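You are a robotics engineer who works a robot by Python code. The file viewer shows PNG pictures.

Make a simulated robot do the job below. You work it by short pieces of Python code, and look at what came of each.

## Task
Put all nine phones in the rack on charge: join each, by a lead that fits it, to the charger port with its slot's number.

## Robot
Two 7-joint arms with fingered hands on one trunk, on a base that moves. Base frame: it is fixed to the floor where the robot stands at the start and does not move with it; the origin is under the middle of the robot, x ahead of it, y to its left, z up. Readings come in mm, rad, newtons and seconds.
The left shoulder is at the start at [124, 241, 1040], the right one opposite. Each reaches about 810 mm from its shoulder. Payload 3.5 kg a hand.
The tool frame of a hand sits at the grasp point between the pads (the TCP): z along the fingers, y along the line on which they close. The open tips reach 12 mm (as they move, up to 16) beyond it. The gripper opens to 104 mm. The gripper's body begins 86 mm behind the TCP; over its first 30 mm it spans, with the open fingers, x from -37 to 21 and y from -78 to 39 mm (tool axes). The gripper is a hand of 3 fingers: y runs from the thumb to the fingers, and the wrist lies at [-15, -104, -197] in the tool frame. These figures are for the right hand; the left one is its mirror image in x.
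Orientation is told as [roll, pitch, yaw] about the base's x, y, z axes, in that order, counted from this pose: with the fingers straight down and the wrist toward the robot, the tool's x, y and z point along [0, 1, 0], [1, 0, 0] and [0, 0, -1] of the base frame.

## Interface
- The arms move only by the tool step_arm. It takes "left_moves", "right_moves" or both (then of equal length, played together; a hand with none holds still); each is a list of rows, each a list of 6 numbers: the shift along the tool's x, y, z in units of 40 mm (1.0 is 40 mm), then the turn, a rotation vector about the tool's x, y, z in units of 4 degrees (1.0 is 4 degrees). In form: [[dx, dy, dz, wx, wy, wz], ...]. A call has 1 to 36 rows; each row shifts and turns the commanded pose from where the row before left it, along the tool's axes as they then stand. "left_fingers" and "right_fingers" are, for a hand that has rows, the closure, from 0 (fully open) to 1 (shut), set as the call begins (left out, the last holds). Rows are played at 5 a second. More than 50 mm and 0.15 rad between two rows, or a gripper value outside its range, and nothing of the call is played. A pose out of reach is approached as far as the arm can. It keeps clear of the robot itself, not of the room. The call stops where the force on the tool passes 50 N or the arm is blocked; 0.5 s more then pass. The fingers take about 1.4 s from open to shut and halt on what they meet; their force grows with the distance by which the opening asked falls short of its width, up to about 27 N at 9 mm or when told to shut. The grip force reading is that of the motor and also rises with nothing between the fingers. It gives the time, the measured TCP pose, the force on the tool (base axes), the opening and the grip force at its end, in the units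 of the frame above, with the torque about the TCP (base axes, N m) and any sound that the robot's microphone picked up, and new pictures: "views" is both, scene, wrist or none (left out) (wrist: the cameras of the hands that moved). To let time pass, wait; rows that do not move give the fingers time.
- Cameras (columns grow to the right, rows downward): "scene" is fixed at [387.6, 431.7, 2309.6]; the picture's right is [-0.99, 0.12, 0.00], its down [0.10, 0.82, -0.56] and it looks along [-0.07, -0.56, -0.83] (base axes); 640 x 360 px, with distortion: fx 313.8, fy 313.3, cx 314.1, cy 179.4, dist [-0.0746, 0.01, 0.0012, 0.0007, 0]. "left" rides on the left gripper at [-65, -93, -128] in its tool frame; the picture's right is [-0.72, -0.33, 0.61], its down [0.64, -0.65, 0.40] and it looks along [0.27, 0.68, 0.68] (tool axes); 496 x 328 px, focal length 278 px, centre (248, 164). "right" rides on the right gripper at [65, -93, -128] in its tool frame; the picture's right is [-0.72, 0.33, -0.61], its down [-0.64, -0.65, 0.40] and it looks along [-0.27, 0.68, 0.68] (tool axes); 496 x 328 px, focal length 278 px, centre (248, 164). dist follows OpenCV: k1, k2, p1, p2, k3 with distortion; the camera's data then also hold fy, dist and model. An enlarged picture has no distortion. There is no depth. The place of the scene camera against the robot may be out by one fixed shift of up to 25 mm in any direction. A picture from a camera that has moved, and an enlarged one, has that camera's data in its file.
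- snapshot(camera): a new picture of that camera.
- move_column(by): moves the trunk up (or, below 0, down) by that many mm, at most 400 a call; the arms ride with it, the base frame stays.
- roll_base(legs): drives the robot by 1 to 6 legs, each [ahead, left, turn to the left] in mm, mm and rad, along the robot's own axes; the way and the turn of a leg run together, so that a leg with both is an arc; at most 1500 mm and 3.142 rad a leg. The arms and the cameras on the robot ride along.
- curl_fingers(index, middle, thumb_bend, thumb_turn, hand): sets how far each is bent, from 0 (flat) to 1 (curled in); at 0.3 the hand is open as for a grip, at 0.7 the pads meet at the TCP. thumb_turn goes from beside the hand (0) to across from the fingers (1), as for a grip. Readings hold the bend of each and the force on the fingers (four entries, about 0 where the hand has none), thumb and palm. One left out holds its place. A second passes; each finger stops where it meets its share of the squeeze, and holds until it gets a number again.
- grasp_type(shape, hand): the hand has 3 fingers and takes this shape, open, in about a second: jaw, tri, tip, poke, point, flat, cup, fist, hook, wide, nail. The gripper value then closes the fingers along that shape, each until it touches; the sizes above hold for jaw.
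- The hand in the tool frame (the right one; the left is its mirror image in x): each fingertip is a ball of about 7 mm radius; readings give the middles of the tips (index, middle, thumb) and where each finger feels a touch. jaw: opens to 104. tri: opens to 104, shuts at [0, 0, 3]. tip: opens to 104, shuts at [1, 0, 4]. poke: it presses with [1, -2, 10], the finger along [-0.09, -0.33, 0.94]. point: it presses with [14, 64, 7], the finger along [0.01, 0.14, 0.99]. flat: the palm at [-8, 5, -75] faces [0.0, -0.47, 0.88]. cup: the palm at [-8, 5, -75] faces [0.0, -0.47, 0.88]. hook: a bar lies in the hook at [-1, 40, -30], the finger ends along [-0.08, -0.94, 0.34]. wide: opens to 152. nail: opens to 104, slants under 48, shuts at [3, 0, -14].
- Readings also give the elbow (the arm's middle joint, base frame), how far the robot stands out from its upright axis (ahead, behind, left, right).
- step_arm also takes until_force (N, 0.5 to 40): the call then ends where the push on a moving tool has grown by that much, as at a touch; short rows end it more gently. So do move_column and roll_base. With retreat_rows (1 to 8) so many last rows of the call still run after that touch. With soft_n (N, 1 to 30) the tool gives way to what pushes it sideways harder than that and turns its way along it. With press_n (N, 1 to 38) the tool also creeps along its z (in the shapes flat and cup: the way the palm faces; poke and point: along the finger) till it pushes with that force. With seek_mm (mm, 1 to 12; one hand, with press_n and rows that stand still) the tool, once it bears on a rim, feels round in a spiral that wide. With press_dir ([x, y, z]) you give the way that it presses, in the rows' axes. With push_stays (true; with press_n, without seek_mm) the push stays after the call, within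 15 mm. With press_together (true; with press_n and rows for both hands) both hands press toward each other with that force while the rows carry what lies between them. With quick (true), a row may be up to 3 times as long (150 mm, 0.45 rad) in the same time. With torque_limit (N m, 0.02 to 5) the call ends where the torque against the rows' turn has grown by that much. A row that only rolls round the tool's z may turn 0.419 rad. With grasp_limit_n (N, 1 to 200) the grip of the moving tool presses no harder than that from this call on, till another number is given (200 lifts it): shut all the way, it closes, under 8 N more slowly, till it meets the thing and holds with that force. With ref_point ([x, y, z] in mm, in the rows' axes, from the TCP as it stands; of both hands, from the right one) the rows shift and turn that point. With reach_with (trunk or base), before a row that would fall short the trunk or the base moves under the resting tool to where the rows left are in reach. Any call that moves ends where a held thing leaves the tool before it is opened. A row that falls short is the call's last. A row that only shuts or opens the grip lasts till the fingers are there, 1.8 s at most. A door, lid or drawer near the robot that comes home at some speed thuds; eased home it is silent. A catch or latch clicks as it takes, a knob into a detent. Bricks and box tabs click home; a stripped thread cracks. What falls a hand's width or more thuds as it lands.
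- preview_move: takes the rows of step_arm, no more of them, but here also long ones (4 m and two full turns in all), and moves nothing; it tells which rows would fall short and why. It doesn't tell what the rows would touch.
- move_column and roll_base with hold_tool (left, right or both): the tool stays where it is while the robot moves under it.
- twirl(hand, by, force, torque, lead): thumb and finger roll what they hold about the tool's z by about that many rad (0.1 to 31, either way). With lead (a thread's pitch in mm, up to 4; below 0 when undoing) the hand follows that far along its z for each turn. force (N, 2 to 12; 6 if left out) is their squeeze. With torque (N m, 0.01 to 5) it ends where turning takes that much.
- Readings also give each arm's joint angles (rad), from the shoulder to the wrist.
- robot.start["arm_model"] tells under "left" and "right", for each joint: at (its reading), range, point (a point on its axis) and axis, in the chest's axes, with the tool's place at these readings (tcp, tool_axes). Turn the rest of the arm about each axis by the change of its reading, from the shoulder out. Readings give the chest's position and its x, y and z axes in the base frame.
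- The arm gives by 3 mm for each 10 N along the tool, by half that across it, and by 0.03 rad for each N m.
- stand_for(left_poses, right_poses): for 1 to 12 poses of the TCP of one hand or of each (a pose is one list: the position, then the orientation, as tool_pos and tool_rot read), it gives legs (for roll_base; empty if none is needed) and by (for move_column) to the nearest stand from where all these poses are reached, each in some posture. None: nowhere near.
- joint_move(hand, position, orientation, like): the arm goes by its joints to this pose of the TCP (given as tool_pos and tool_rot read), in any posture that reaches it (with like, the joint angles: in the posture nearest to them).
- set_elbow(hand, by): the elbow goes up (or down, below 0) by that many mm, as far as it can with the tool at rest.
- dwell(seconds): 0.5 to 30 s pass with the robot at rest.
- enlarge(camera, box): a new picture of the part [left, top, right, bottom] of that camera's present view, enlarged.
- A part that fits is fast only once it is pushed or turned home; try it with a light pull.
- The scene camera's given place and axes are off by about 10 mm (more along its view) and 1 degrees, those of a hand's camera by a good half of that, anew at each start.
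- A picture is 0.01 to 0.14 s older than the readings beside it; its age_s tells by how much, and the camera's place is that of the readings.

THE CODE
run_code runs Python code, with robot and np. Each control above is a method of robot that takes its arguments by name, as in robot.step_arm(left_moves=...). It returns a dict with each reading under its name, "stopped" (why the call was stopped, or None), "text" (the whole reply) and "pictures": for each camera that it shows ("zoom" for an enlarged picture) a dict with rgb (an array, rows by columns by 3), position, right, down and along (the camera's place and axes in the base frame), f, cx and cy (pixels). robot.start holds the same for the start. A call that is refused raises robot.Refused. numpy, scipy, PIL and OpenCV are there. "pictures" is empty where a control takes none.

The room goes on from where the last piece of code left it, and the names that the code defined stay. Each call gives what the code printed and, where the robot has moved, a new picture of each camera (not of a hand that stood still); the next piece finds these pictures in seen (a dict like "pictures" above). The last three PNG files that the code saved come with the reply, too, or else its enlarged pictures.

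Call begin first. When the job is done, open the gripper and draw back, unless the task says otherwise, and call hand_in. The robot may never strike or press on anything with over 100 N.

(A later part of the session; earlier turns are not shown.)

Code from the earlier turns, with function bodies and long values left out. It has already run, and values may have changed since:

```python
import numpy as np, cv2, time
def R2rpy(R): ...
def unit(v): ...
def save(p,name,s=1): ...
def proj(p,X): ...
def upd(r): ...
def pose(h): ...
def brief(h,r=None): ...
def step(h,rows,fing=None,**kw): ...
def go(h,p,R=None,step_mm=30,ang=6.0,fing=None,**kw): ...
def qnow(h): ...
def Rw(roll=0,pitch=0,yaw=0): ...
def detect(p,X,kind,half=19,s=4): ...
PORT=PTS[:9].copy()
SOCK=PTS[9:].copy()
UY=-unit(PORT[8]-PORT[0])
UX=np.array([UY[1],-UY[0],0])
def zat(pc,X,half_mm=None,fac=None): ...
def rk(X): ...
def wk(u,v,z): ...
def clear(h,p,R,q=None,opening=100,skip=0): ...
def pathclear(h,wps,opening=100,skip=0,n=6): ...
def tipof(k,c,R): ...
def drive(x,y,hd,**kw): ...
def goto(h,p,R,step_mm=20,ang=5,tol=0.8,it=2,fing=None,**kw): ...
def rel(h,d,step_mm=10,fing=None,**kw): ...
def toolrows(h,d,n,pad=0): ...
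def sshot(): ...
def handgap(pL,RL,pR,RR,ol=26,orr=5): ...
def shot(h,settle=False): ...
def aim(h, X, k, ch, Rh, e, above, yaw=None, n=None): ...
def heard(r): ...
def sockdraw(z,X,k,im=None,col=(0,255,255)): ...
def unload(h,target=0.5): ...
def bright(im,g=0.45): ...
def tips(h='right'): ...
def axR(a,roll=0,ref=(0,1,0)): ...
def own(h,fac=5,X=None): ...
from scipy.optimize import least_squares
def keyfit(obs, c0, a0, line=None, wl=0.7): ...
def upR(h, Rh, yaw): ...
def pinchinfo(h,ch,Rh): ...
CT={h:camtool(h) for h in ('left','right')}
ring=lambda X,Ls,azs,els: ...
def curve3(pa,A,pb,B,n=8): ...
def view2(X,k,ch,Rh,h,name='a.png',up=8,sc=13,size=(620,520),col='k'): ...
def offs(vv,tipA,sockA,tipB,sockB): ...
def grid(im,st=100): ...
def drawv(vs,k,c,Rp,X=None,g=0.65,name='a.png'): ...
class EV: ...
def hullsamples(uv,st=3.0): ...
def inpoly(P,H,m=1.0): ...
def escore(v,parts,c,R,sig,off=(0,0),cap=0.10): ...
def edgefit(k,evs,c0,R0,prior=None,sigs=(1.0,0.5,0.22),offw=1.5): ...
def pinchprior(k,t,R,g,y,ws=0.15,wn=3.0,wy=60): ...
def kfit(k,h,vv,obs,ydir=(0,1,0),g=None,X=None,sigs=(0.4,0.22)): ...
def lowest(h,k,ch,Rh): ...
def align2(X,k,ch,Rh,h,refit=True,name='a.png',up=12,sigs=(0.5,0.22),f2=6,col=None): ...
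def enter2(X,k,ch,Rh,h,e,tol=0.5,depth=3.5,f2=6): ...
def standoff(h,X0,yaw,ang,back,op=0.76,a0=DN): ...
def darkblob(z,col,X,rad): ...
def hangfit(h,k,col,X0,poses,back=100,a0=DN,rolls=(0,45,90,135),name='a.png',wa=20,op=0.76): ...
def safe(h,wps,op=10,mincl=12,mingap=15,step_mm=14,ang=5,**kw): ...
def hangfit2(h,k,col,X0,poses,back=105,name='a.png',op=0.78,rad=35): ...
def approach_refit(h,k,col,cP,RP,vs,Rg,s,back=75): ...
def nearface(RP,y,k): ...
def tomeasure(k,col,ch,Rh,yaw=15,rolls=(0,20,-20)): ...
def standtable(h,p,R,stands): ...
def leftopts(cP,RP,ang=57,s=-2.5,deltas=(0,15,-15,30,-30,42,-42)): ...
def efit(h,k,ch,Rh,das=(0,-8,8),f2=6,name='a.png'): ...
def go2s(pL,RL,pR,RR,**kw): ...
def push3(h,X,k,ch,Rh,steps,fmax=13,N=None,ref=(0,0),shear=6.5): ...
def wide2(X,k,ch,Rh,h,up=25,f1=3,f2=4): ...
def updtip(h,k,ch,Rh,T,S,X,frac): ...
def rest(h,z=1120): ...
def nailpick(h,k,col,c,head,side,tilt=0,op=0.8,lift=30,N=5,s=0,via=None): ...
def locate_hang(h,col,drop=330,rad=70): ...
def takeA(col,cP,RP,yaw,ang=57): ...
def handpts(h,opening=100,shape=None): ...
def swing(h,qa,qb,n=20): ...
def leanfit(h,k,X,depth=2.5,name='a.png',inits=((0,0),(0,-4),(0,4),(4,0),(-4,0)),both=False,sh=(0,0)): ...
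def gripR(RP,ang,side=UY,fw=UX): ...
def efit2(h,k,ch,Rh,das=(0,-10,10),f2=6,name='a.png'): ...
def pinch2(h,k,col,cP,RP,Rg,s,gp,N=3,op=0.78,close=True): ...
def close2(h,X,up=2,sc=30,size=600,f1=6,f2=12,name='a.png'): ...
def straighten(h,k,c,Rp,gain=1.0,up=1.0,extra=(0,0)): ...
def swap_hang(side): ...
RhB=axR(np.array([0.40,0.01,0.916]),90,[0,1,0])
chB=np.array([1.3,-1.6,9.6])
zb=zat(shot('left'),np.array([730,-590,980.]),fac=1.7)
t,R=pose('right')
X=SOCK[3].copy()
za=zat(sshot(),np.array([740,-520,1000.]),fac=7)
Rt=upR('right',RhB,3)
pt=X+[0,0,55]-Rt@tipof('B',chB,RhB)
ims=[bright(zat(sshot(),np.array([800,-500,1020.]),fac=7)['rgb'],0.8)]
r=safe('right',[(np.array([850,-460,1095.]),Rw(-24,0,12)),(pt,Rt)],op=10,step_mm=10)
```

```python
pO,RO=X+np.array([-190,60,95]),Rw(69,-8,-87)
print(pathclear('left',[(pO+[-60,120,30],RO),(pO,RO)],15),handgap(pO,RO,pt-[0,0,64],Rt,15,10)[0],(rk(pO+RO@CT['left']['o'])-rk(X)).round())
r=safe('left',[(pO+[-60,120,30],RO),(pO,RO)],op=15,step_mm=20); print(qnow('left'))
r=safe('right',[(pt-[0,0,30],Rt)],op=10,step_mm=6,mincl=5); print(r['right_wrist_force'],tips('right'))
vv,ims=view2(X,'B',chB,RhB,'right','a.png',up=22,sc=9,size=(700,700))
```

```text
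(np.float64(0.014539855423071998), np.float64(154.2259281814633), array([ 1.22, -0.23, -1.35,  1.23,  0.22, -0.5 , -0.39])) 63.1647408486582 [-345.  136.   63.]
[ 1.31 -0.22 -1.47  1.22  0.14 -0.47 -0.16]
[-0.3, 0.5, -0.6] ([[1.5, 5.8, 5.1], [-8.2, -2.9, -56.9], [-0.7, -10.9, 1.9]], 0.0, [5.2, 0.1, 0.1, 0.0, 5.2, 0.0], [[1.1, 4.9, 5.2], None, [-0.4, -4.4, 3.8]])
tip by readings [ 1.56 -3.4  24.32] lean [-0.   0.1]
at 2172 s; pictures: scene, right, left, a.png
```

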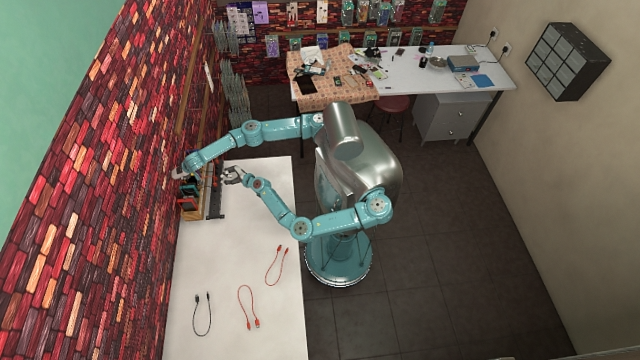

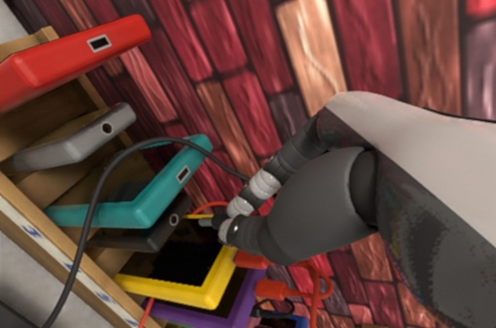

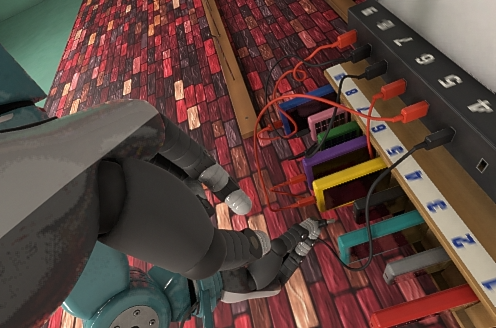

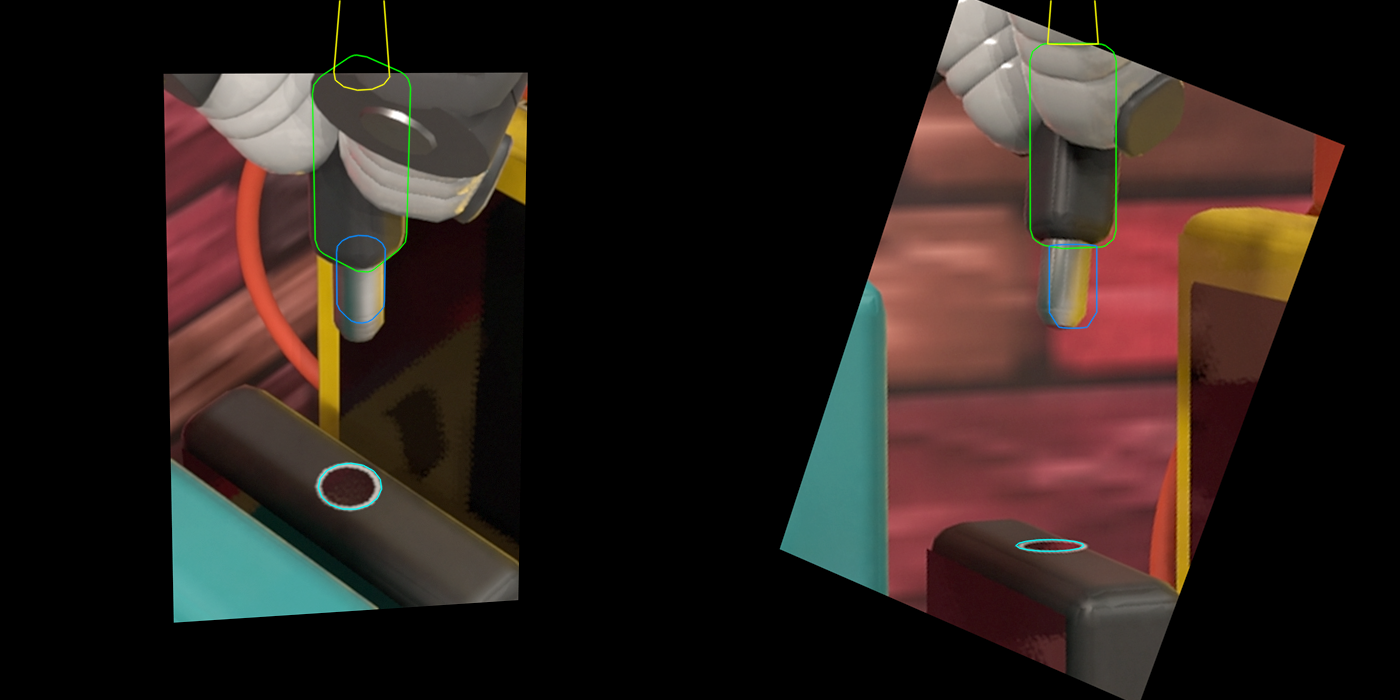

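```python
t,R=pose('right'); e,T,S=offs(vv,(359,330),(349,486),(363,327),(351,546))
c,a=keyfit([(vv[0],(359,330),20.25),(vv[1],(363,327),20.25),(vv[0],(358,256),11.25),(vv[1],(369,238),11.25),(vv[1],(375,150),1.5)],t+R@chB,R@RhB[:,0],t+R@np.array([0.4,-2.2,3.6]),0.4)
print(R.T@(c-t),R.T@a,'lean',np.degrees([-a@UX,-a@UY]))
chB=R.T@(c-t); RhB=axR(R.T@a,90,[0,1,0]); pinchinfo('right',chB,RhB)
r,ang=aim('right',X,'B',chB,RhB,S-(c+a*20.25),8); print(ang,r['right_wrist_force'],np.degrees(R2rpy(pose('right')[1])))
vv,ims=view2(X,'B',chB,RhB,'right','a.png',up=12,sc=14,size=(700,700))
```

```text
tip to socket (u,v,z) [  0.52   1.16 -24.62] socket vs map [ 0.19 -0.12 -0.14] res [0.2 0.2] [0.1 0.1]
key res [ 0.4 -0.9 -0.6 -1.4  1.   0.  -0.6  0.9 -0.4  1.1]
[ 1.12 -2.32  9.22] [ 0.51 -0.08  0.86] lean [ 5.39 -6.76]
pinch centre in plug frame [-5.2 -2.3  0.6] pinch line [ 0.15 -0.01 -0.99]
8.680369716342526 [-0.3, -0.1, 0.5] [-30.71  -4.07   3.15]
tip by readings [-0.31  0.62  9.88] lean [ 0.2 -0.1]
at 2174 s; pictures: scene, right, a.png
```

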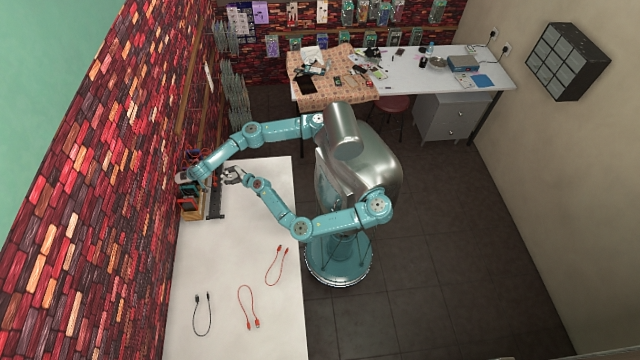

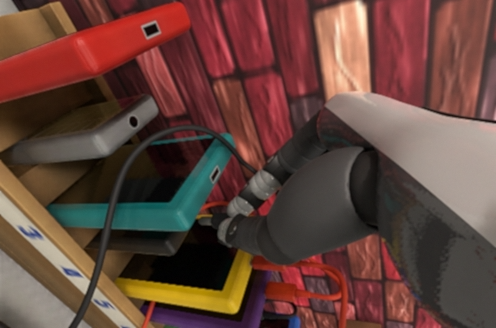

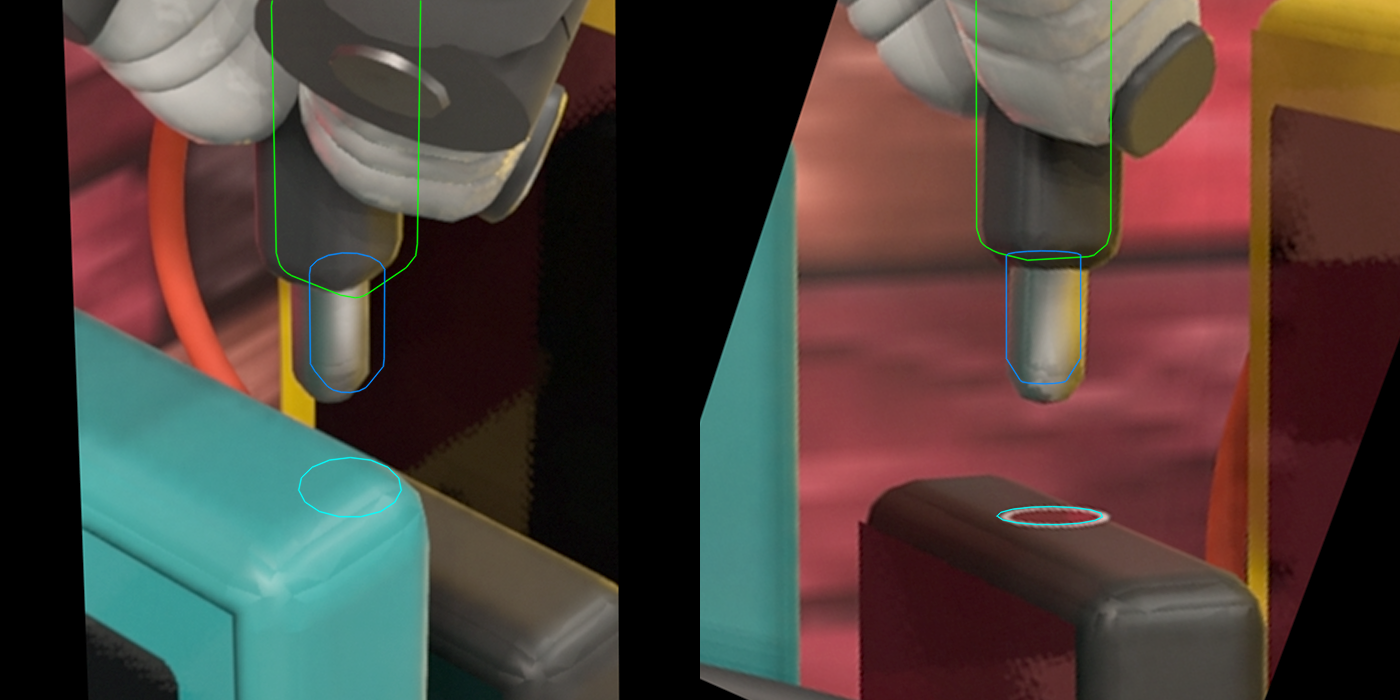

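```python
def refsock(h,Xref,kref,X,v0):
    pc=shot(h); z=zat(pc,Xref,fac=6); Y,sc=detect(z,Xref,kref,half=12); d=unit(Xref-z['position']); o=Y-Xref; o=o-d*(o@d)
    print('ref off',np.round([o@UX,o@UY,o[2]],2),'score',round(float(sc),2)); return proj(v0,X+o),sockdraw(z,Y,kref,bright(z['rgb'],0.8))
uvS,im=refsock('right',SOCK[2],'C',X+UX*0.2-UY*0.1,vv[0]); print(uvS); save(im,'b.png')
e,T,S=offs(vv,(331,394),tuple(uvS),(346,400),(353,516))
```

```text
ref off [0.72 0.5  0.47] score 0.92
[337.08 479.27]
tip to socket (u,v,z) [ 0.41 -0.88 -8.43] socket vs map [ 1.92 -0.85 -0.5 ] res [0.4 0.4] [0.2 0.2]
at 2174 s; pictures: b.png
```

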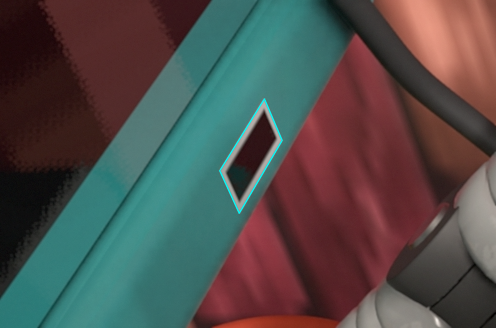

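```python
r=step('right',toolrows('right',[e[0],e[1],e[2]+2.2],3,2)); print(r['right_wrist_force'],tips('right'))
vv,ims=view2(X,'B',chB,RhB,'right',None,up=8,sc=18,size=(700,700))
uvS,im=refsock('right',SOCK[2],'C',X+UX*0.2-UY*0.1,vv[0]); print(uvS)
i0=grid(bright(vv[0]['rgb'],0.8)).copy(); cv2.circle(i0,(int(uvS[0]),int(uvS[1])),4,(255,0,255),1); save(np.hstack([i0,grid(bright(vv[1]['rgb'],0.8))]),'a.png')
```

```text
[0.0, 0.8, -0.1] ([[1.5, 5.8, 5.1], [-8.2, -2.9, -56.9], [-0.1, -10.2, 3.1]], 0.0, [4.9, 0.1, 0.0, 0.0, 5.1, 0.0], [[0.4, 4.9, 4.9], None, [-1.0, -4.2, 4.2]])
tip by readings [-0.9   0.34  2.79] lean [ 0.3 -0.1]
ref off [-0.42  0.   -0.63] score 0.91
[353.94 479.8 ]
at 2175 s; pictures: scene, right, a.png
```

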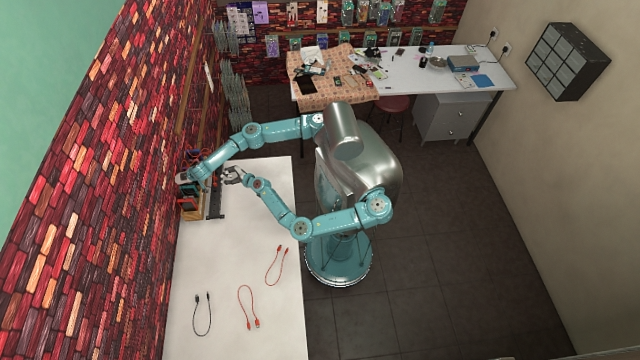

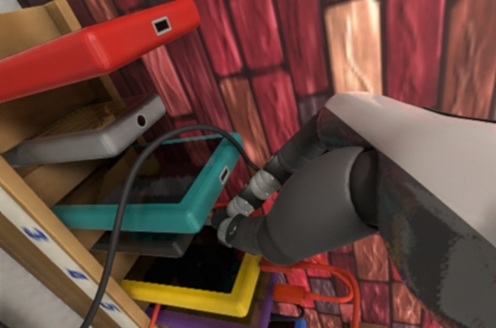

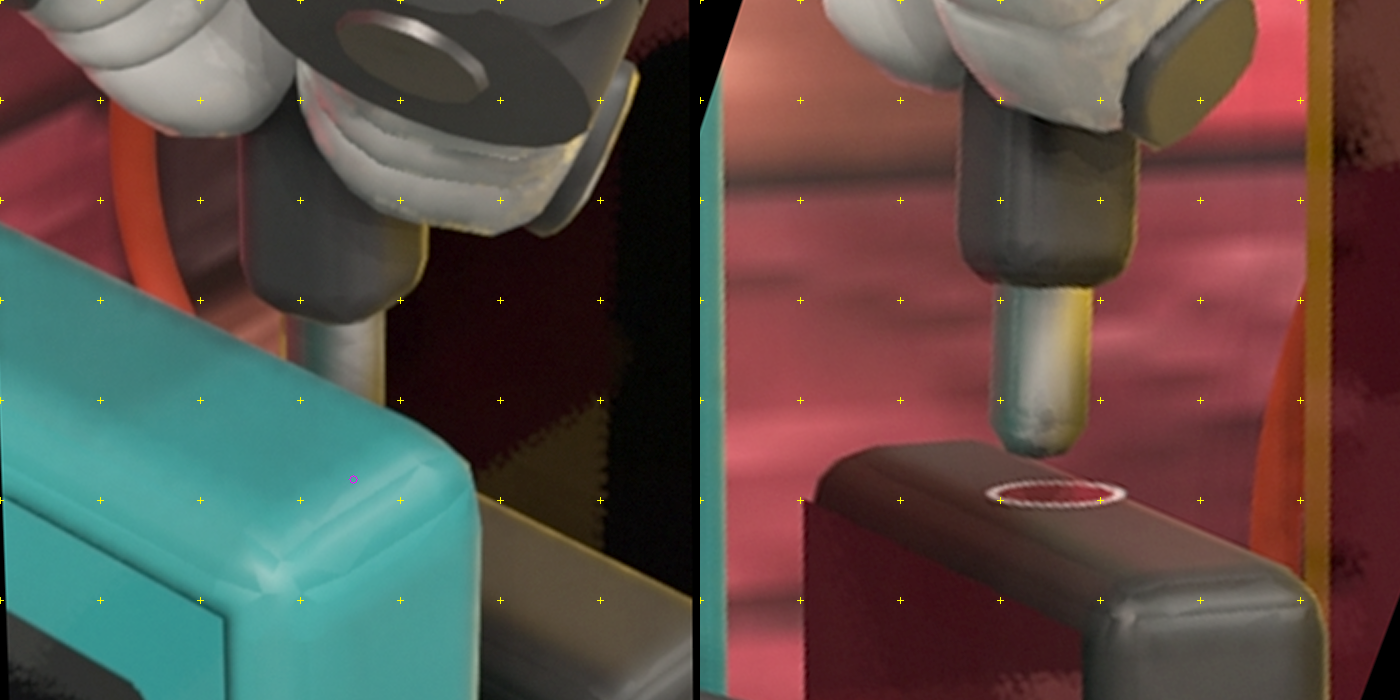

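```python
r=step('right',toolrows('right',-UX*0.6-UY*0.9+[0,0,-1.2],2,1)); r=step('right',toolrows('right',np.array([0,0,-4.0]),3,2)); t,R=pose('right')
print('tip',np.round(rk(t+R@tipof('B',chB,RhB))-rk(X),1),r['right_wrist_force'],tips('right'),heard(r))
def viewB(up=8,sc=18):
    vv,ims=view2(X,'B',chB,RhB,'right',None,up=up,sc=sc,size=(700,700)); save(np.hstack([grid(bright(v['rgb'],0.8)) for v in vv]),'a.png'); return vv
vv=viewB()
```

```text
tip [-2.  -0.1 -0.1] [-0.3, 0.2, 1.8] ([[1.5, 5.8, 5.1], [-8.2, -2.9, -56.9], [-0.1, -10.2, 3.1]], 0.0, [5.3, 0.0, 0.0, 0.0, 5.2, 0.0], [[1.1, 5.3, 6.0], None, [-0.1, -4.0, 3.7]]) []
tip by readings [-2.21 -0.39 -0.11] lean [ 0.2 -0. ]
at 2177 s; pictures: scene, right, a.png
```

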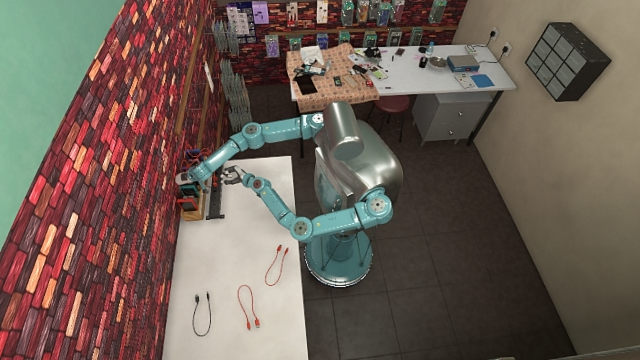

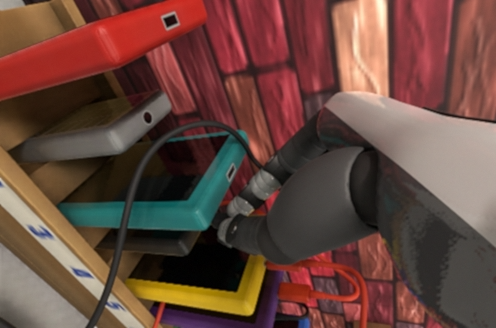

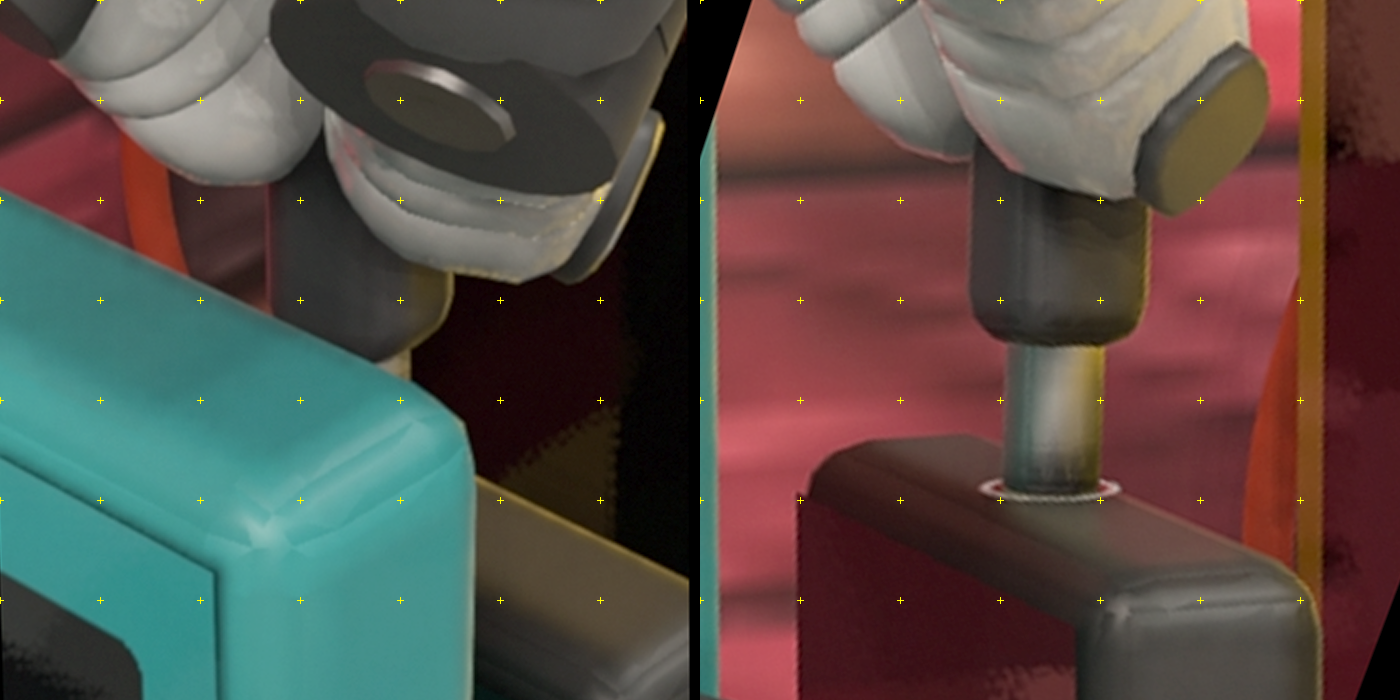

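```python
ok=push3('right',X,'B',chB,RhB,[2,2,2,1.5],fmax=5.5,N=7,ref=(-1.0,-0.3)); vv=viewB()
```

```text
tip [-1.1  0.4 -2.5] F [-0.1  0.8  3.3] ff 7.4 0.1 7.5 [1.7 6.1 4.3] [-0.9 -8.9  3. ] None []
tip [-1.8  0.5 -4. ] F [0.8 0.9 5. ] ff 7.7 0.1 7.6 [1.7 6.1 4.3] [-1.8 -8.8  2.8] None []
tip [-0.1  0.2 -4.3] F [ 1.1 -0.4  7.4] ff 7.9 0.0 8.2 [1.7 6.1 4.3] [-1.  -9.1  2.7] None []
tip by readings [-0.41  0.65 -4.3 ] lean [-0.  0.]
at 2179 s; pictures: scene, right, a.png
```

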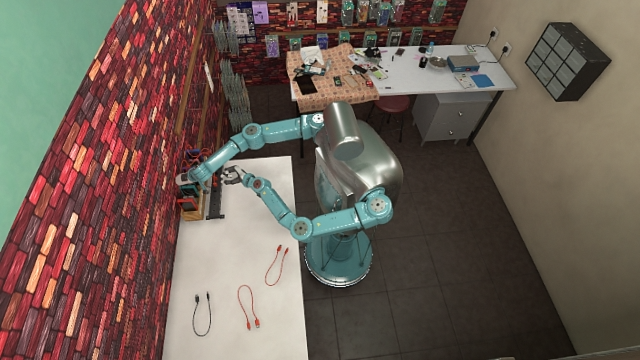

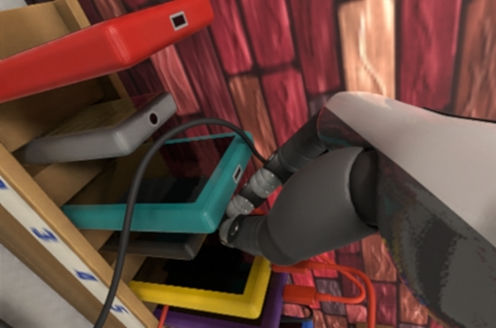

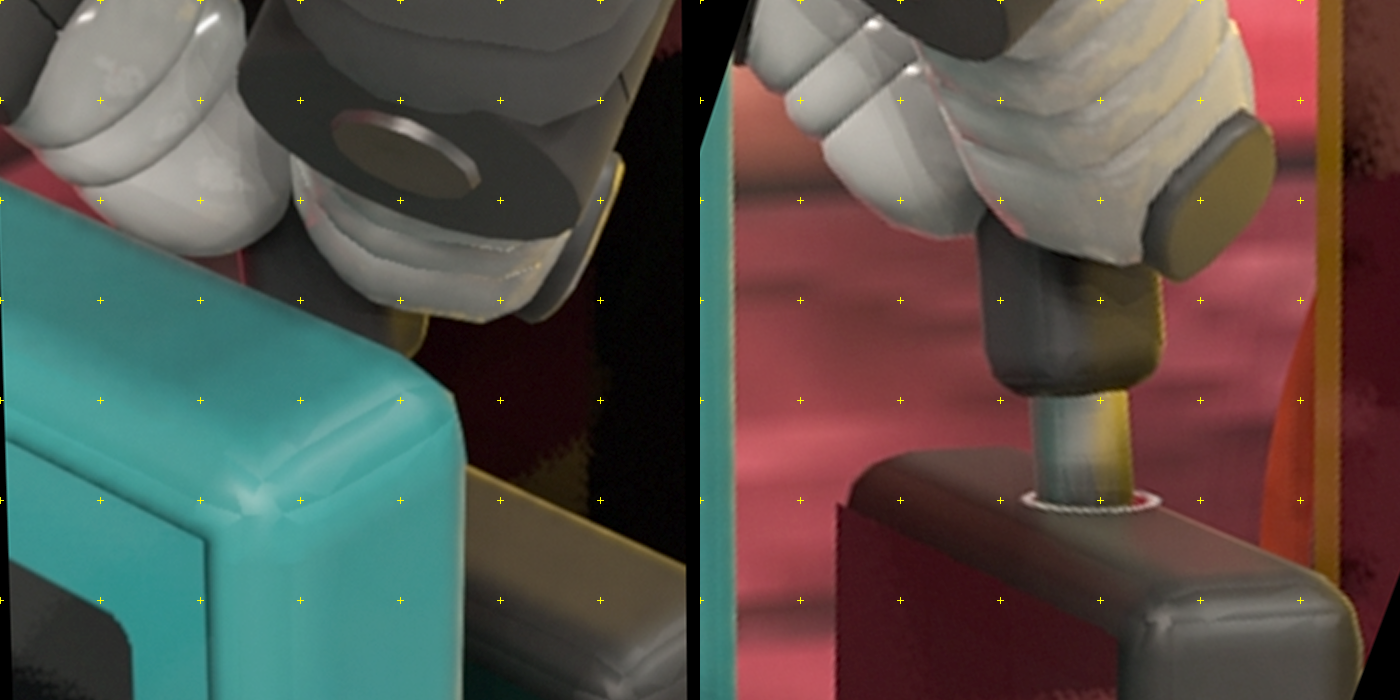

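```python
r=step('right',toolrows('right',-UY*1.5-UX*0.4+[0,0,0.8],2,1)); print(r['right_wrist_force'])
ok=push3('right',X,'B',chB,RhB,[1.5,1.5,1.5],fmax=9,N=8,ref=(-0.9,-1.4)); vv=viewB()
```

```text
[-0.4, 0.7, 4.8]
tip [-0.6 -0.5 -6. ] F [0.2 0.7 6.5] ff 9.1 0.0 9.1 [0.7 6.  4.5] [-1.  -9.1  2.7] None []
tip [-0.9 -0.5 -5.9] F [-0.9  2.1  8.7] ff 9.1 0.0 9.5 [0.7 6.  4.5] [ -0.9 -10.1   2.1] None []
tip [-0.3  0.1 -6.4] F [-0.4  1.  10.2] ff 8.7 0.1 10.2 [0.6 6.4 4.7] [-1.1 -8.5  1.8] None []
tip by readings [ 0.01 -0.45 -6.03] lean [-0.2 -0. ]
at 2181 s; pictures: scene, a.png
```

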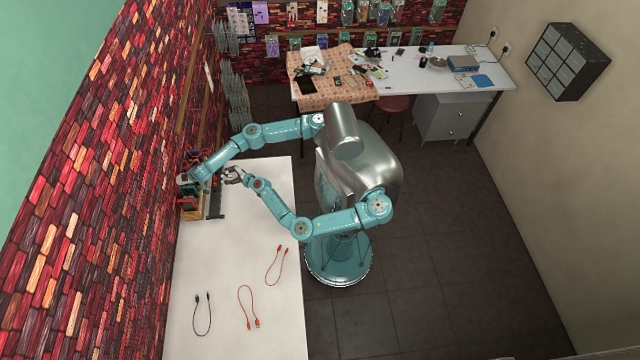

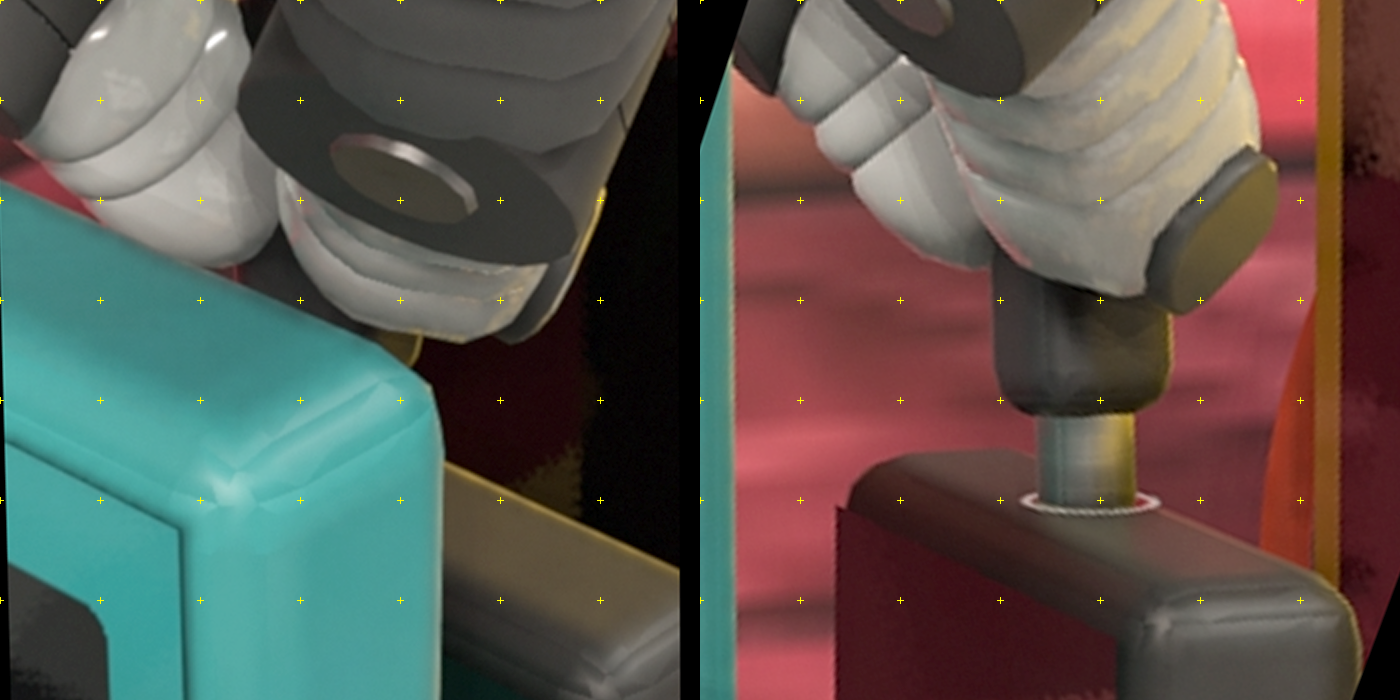

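```python
ok=push3('right',X,'B',chB,RhB,[1.5,1.5,1.5,1.5],fmax=12.5,N=9,ref=(-0.4,-0.9)); vv=viewB()
```

```text
tip [-0.8 -1.7 -7.4] F [ 0.   2.1 11.7] ff 9.9 0.0 11.2 [0.9 6.5 5. ] [-0.5 -9.3  3.2] None []
tip [-1.2 -0.6 -7.3] F [-0.6  1.2 12.2] ff 9.9 0.0 11.0 [0.9 6.5 5. ] [-0.5 -9.3  3.2] None []
tip [ -1.2  -1.6 -10.9] F [-1.6  1.2 10.5] ff 9.4 0.0 11.3 [0.9 6.5 5. ] [ 0.  -9.2  3.5] None ['heard: snap']
tip by readings [ -1.13  -1.44 -11.06] lean [-0.1 -0.1]
at 2183 s; pictures: scene, right, a.png
```

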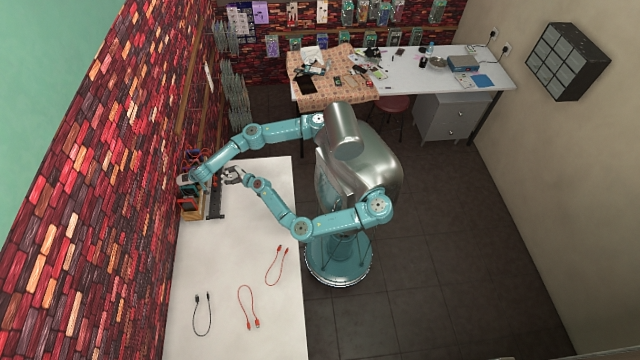

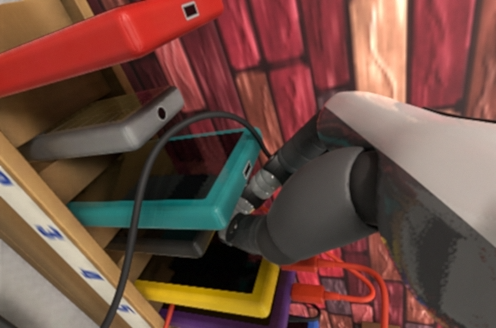

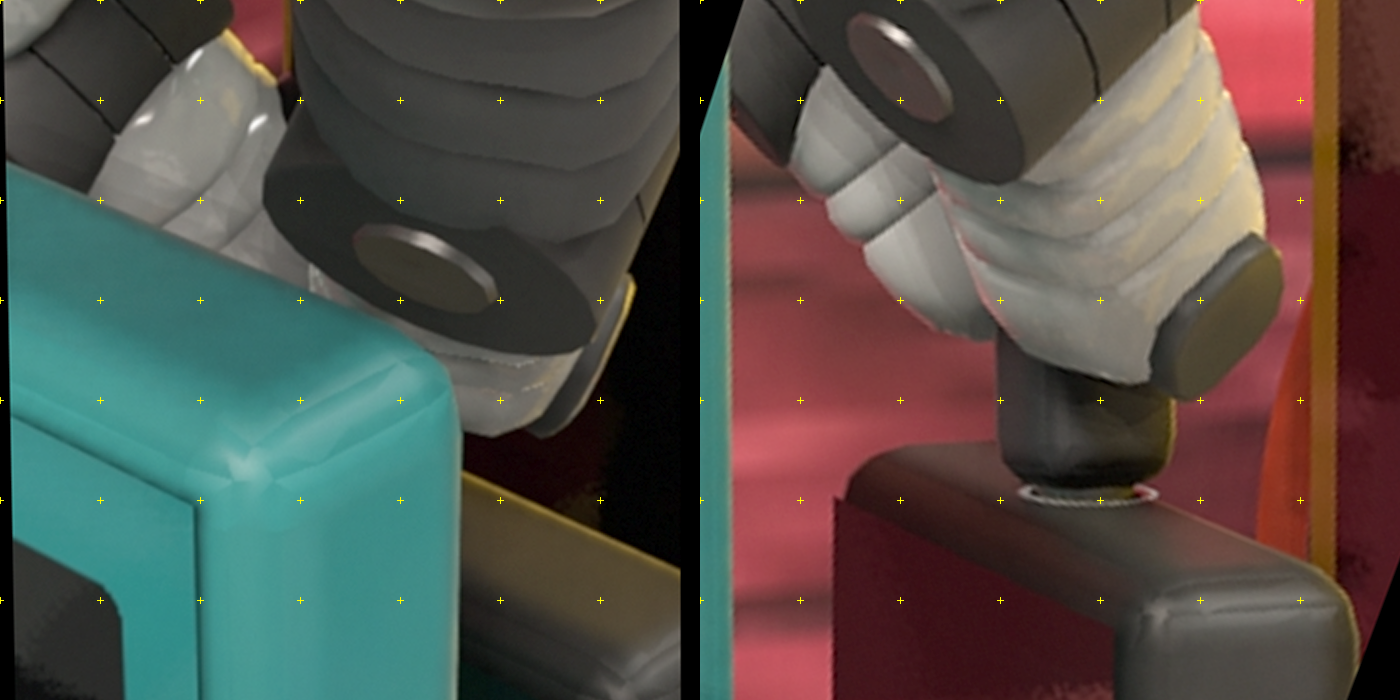

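```python
unload('right'); r=step('right',[[0.0]*6]*4,0.84); t,R=pose('right')
r=go('right',t+[0,14,34],None,5,until_force=3); print(r['stopped'],r['right_wrist_force']); t,R=pose('right'); r=go('right',t+[-8,18,45],None,6,until_force=3); brief('right')
za=zat(shot('right'),wk(70,-90,1010),fac=1.3); zb=zat(shot('left'),wk(80,-90,1010),fac=2.5)
save(np.hstack([bright(za['rgb'],0.8),bright(zb['rgb'],0.8)]),'a.png',1.3)
```

```text
unload [0.6, 0.7, 3.0]
unload [-0.5, -0.4, 0.8]
None [0.5, -0.4, 0.2]
right t 2190.8 pos [ 876.5 -480.3 1087.8] rpy [-30.9  -4.    3.3] F [ 0.3 -0.2  0.1] w 14.2 gf 0.1 stop None
at 2191 s; pictures: scene, right, a.png
```

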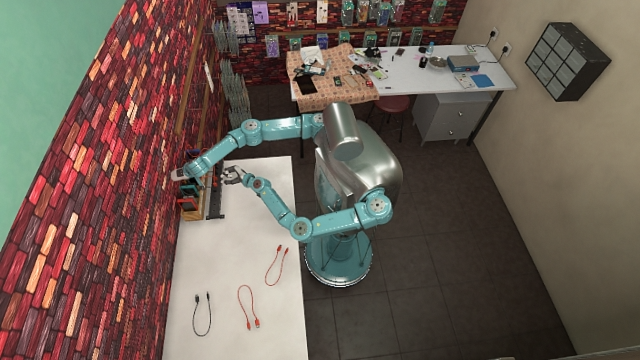

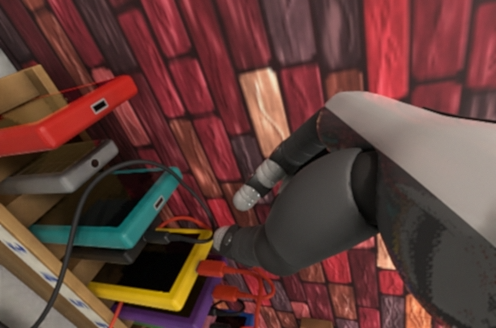

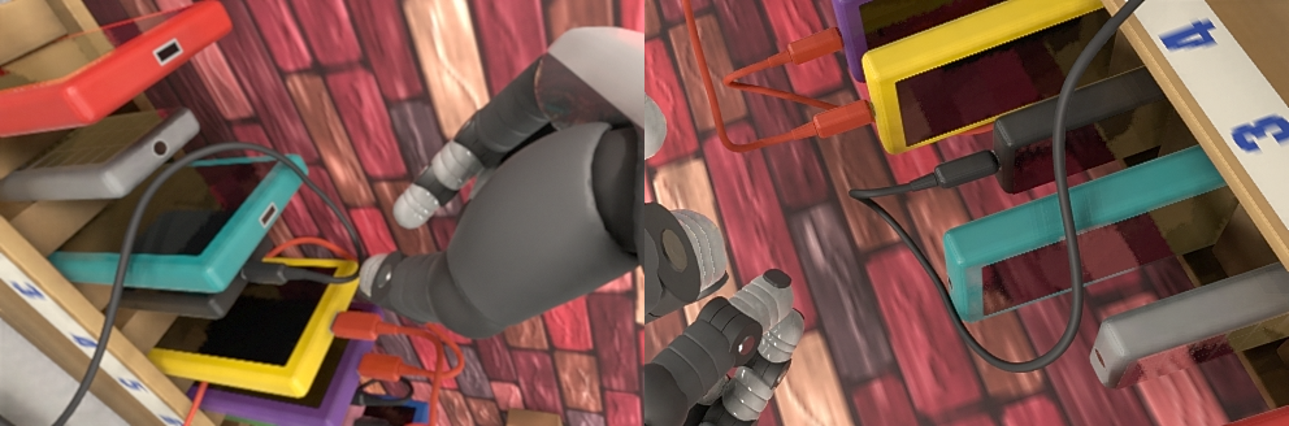

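```python
pa=np.array([(290,272),(330,280),(357,268),(350,230),(305,175),(255,148),(195,155),(150,200),(125,260),(110,330),(60,420)])/1.3
pb=(np.array([(940,178),(890,190),(855,192),(885,215),(920,255),(965,335),(990,360),(1020,368),(1052,358),(1070,335),(1076,290),(1072,250),(1060,170),(1065,115),(1080,70),(1135,0)])-[645,0])/1.3
```

```text
at 2191 s; pictures: none, as the robot has not moved
```

```python
Pc=curve3(za,pa,zb,pb); print(np.array([rk(p)-rk(SOCK[3]) for p in Pc[::3]]).round())
print(rk(SOCK[3]),rk(PORT[3]))
```

```text
[[-14.  20.  45.]
 [-10.  14.  46.]
 [  3.  -4.  39.]
 [  5.  -6.  45.]
 [  9.  -9.  47.]
 [ 15. -12.  49.]
 [ 18.  -8.  50.]
 [ 37. -17.  36.]
 [ 31.  -1.  44.]
 [ 32.  18.  38.]
 [129. -45. -57.]
 [ 90.   1. -33.]
 [ 18.  58.  33.]
 [ 14.  65.  29.]
 [ 30.  55.  -4.]
 [  7.  68.  10.]
 [-11.  73.  17.]
 [-24.  75.  22.]
 [-23.  66.   6.]
 [-29.  60.   2.]
 [-54.  75.  38.]
 [-61.  73.  41.]
 [-50.  42.  -3.]
 [-73.  66.  44.]
 [-68.  32.  -5.]
 [-78.  26.  -9.]]
[ 104.98 -113.97  988.28] [  -0.   -113.96  897.28]
at 2191 s; pictures: none, as the robot has not moved
```

```python
t,R=pose('right'); r=safe('left',[(pose('left')[0]+[-40,90,10],Rw(62,-5,-92))],op=15,step_mm=20)
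r=safe('right',[(t+[-25,-10,50],R),(np.array([800,-520,1150.]),Rw(-30,0,45))],op=15,step_mm=14); print(qnow('right'))
Mc=SOCK[3]+UY*55+UX*-10+[0,0,20]
zs=zat(sshot(),Mc,fac=12); zr=zat(shot('right'),Mc,fac=2.6); zl=zat(shot('left'),Mc,fac=3.5)
save(np.hstack([grid(bright(zr['rgb'],0.7)),grid(bright(zl['rgb'],0.7))]),'a.png',1.0); save(grid(bright(zs['rgb'],0.7)),'b.png',1.0)
```

```text
[ 1.8   1.01 -1.5   1.61  1.08 -1.16  0.05]
at 2195 s; pictures: scene, right, left, a.png, b.png
```

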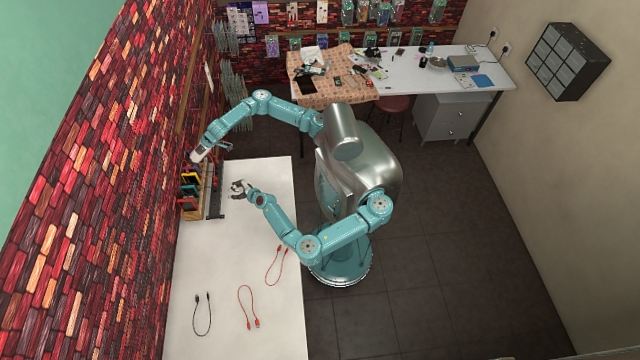

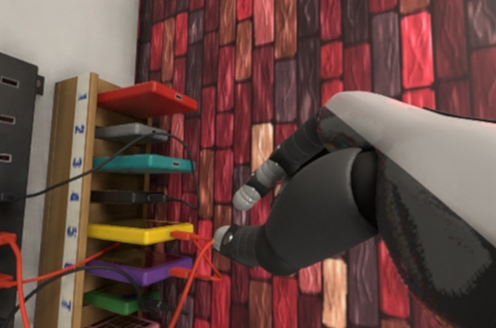

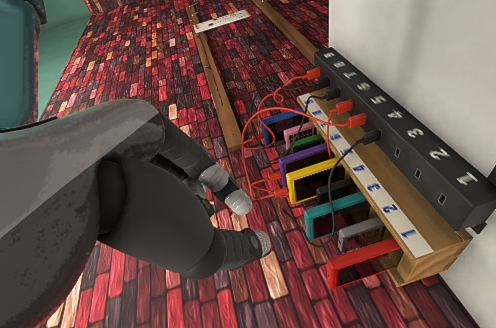

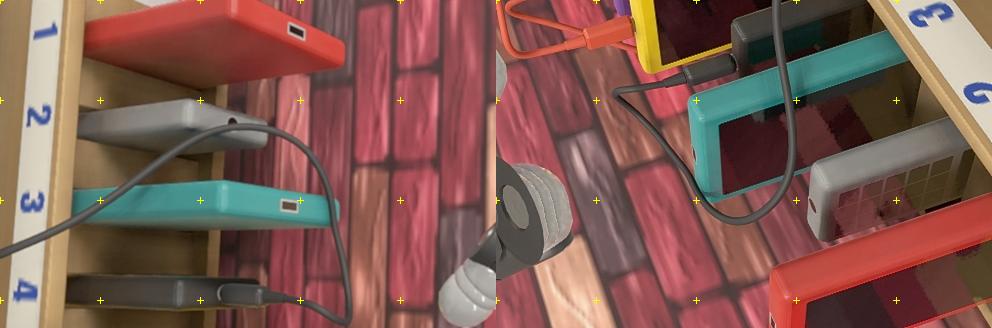

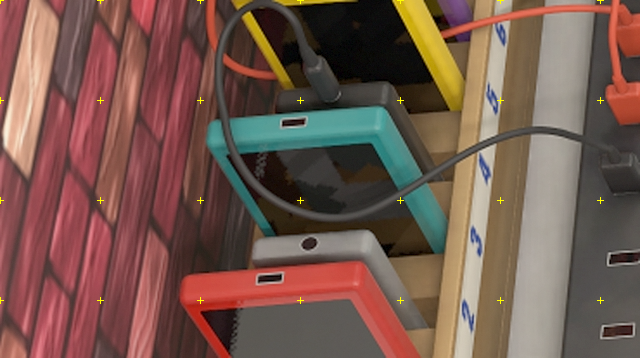

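```python
def fitcurve(views,init,n=26):
    dens=lambda A,m:np.vstack([np.linspace(a,b,m,endpoint=False) for a,b in zip(A[:-1],A[1:])]+[A[-1:]])
    I=dens(np.array(init,float),10); s=np.r_[0,np.cumsum(np.linalg.norm(np.diff(I,axis=0),axis=1))]; P0=np.stack([np.interp(np.linspace(0,s[-1],n),s,I[:,j]) for j in range(3)],1)
    from scipy.interpolate import splprep,splev
    tr=[]
    for z,A in views:
        tck,u=splprep(np.array(A,float).T,s=0); tr.append(np.array(splev(np.linspace(0,1,400),tck)).T)
    def f(x):
        P=P0+x.reshape(-1,3); out=[]
        for (z,A),T in zip(views,tr):
            uv=proj(z,P); D=uv[:,None]-T[None]; j=np.linalg.norm(D,axis=2).argmin(1); jj=np.clip(j,1,398); tg=T[jj+1]-T[jj-1]; tg/=np.linalg.norm(tg,axis=1)[:,None]; d=D[np.arange(n),j]
            out+=list((d[:,0]*tg[:,1]-d[:,1]*tg[:,0])*np.linalg.norm(P-z['position'],axis=1)/z['f']*((j>0)&(j<399)))
        return np.r_[out,0.35*np.diff(P,2,axis=0).ravel(),0.02*x]
    r=least_squares(f,np.zeros(n*3)); print('rms',np.sqrt(np.mean(r.fun[:n*len(views)]**2)).round(2)); return P0+r.x.reshape(-1,3)
Ar=[(270,297),(300,302),(325,315),(345,320),(349,290),(343,245),(330,195),(305,152),(270,130),(230,127),(190,143),(140,175),(80,218),(0,255)]
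Al=[(x-496,y) for x,y in [(682,77),(645,88),(618,93),(640,118),(672,155),(700,200),(735,220),(770,205),(790,165),(789,110),(780,55),(777,0)]]
As=[(312,58),(298,22),(268,5),(237,20),(222,70),(226,135),(250,182),(290,210),(330,217),(385,202),(440,168),(490,142),(545,130),(600,143)]
w_=lambda u,v,z:SOCK[3]+UX*u+UY*v+[0,0,z]
Pc=fitcurve([(zr,Ar),(zl,Al),(zs,As)],[w_(*p) for p in [(5,-6,45),(15,-12,49),(32,0,44),(32,18,38),(27,40,36),(14,65,29),(-11,73,17),(-50,50,5),(-78,26,-9)]])
print(np.array([rk(p)-rk(SOCK[3]) for p in Pc]).round())
```

```text
rms 0.34
[[ 22.  -8.  51.]
 [ 25.  -6.  49.]
 [ 28.  -3.  46.]
 [ 30.   2.  44.]
 [ 31.   8.  42.]
 [ 31.  16.  40.]
 [ 30.  24.  39.]
 [ 29.  32.  39.]
 [ 27.  41.  38.]
 [ 24.  49.  36.]
 [ 21.  56.  33.]
 [ 17.  62.  30.]
 [ 12.  67.  27.]
 [  6.  70.  23.]
 [  0.  72.  20.]
 [ -5.  73.  16.]
 [-11.  72.  12.]
 [-16.  69.   9.]
 [-22.  66.   5.]
 [-28.  61.   3.]
 [-34.  57.   1.]
 [-40.  51.  -0.]
 [-46.  46.  -1.]
 [-52.  40.  -2.]
 [-59.  35.  -4.]
 [-65.  29.  -6.]]
at 2195 s; pictures: none, as the robot has not moved
```

```python
out=[]
for i in range(6,18):
    tg=unit(Pc[i+1]-Pc[i-1]); y0=np.degrees(np.arctan2(tg[1],tg[0]))-90
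    for dy in (-25,0,25):
        for ro in (-45,-30,-15,0,15):
            for pi_ in (-15,0,15):
                R=Rw(ro,pi_,(y0+dy+180)%360-180)
                if abs(R[:,1]@tg)>0.45: continue
                p=Pc[i]-R@np.array([0,-1,3.0]); cl=min(clear('right',p,R,None,14),clear('right',p-R[:,2]*20,R,None,14))
                out.append((cl,i,ro,pi_,round((y0+dy+180)%360-180),round(float(R[:,1]@tg),2)))
for i in range(6,18):
    o=sorted([a for a in out if a[1]==i],reverse=True)[:3]; print(i,(rk(Pc[i])-rk(SOCK[3])).round(),[(round(float(a[0]),1),)+a[2:] for a in o])
```

```text
6 [30. 24. 39.] [(1.4, -45, -15, 31, 0.38), (1.3, -30, -15, 31, 0.38), (1.1, -15, -15, 31, 0.38)]
7 [29. 32. 39.] [(-2.2, -45, 15, 11, 0.03), (-2.9, -45, 0, 36, 0.42), (-3.1, -30, 0, 36, 0.42)]
8 [27. 41. 38.] [(-3.7, -15, 15, 40, 0.44), (-3.8, -30, 15, 40, 0.44), (-3.9, -45, 15, 40, 0.44)]
9 [24. 49. 36.] [(-4.3, 15, 0, -5, -0.41), (-4.6, 0, 0, -5, -0.41), (-4.8, -15, 0, -5, -0.41)]
10 [21. 56. 33.] [(1.4, -45, 0, 2, -0.4), (1.4, 15, 0, 2, -0.4), (1.4, 0, 0, 2, -0.4)]
11 [17. 62. 30.] [(5.3, -45, 15, 13, -0.26), (5.3, -30, 15, 13, -0.26), (5.2, 0, 0, 13, -0.38)]
12 [12. 67. 27.] [(7.4, -15, 15, 26, -0.24), (7.2, -30, 0, 26, -0.37), (7.2, -15, 0, 26, -0.37)]
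13 [ 6. 70. 23.] [(4.4, -15, 0, 39, -0.37), (4.0, 0, 15, 39, -0.23), (3.2, -30, 0, 39, -0.37)]
14 [ 0. 72. 20.] [(1.3, -15, 0, 51, -0.36), (-1.0, 0, 0, 51, -0.36), (-2.5, 0, 15, 51, -0.22)]
15 [-5. 73. 16.] [(-3.3, -15, 0, 65, -0.35), (-3.4, 0, 0, 65, -0.35), (-4.9, -15, 0, 115, 0.35)]
16 [-11.  72.  12.] [(-3.4, -15, 0, 130, 0.35), (-5.0, -30, 0, 80, -0.35), (-5.3, 0, 0, 105, 0.0)]
17 [-16.  69.   9.] [(-5.8, -30, 15, 118, 0.13), (-7.9, -15, 0, 118, 0.0), (-8.1, -45, 15, 118, 0.13)]
at 2195 s; pictures: none, as the robot has not moved
```

```python
Rc=Rw(-20,0,32); pc_=Pc[12]-Rc@np.array([0,-1,3.0])
r=safe('right',[(pc_-Rc[:,2]*70,Rc)],op=14,step_mm=14,fing=0.86); r=goto('right',pc_-Rc[:,2]*25,Rc,8,it=1); r=goto('right',pc_,Rc,5,it=1); brief('right')
ims=[bright(own('right',3.5)['rgb'],0.7)]
r=step('right',[[0.0]*6]*4,1.0,grasp_limit_n=3); print(tips('right')); ims.append(bright(own('right',3.5)['rgb'],0.7))
r=rel('right',[-6,-3,25],6); print(tips('right'),r['right_wrist_force']); ims.append(bright(own('right',2.0)['rgb'],0.7)); save(np.hstack(ims),'a.png',0.95)
```

```text
right t 2202.5 pos [ 898.8 -445.8 1017. ] rpy [-19.9  -0.1  31.9] F [-0.1  0.8  0.5] w 13.0 gf 0.0 stop None
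([[1.5, 4.0, 4.8], [-9.0, -2.8, -50.6], [0.6, -7.9, 3.7]], 0.0, [0.0, 0.0, 0.0, 0.0, 0.1, 0.0], [[1.0, 4.1, 4.0], None, [1.1, -4.6, 3.0]])
([[2.2, 2.9, 3.4], [-8.8, -2.6, -52.3], [0.6, -7.9, 3.7]], 0.0, [0.0, 0.1, 0.1, 0.1, 0.0, 0.1], [[1.0, 4.1, 4.0], None, [1.1, -4.6, 3.0]]) [0.7, -0.1, -0.2]
at 2205 s; pictures: scene, right, a.png
```

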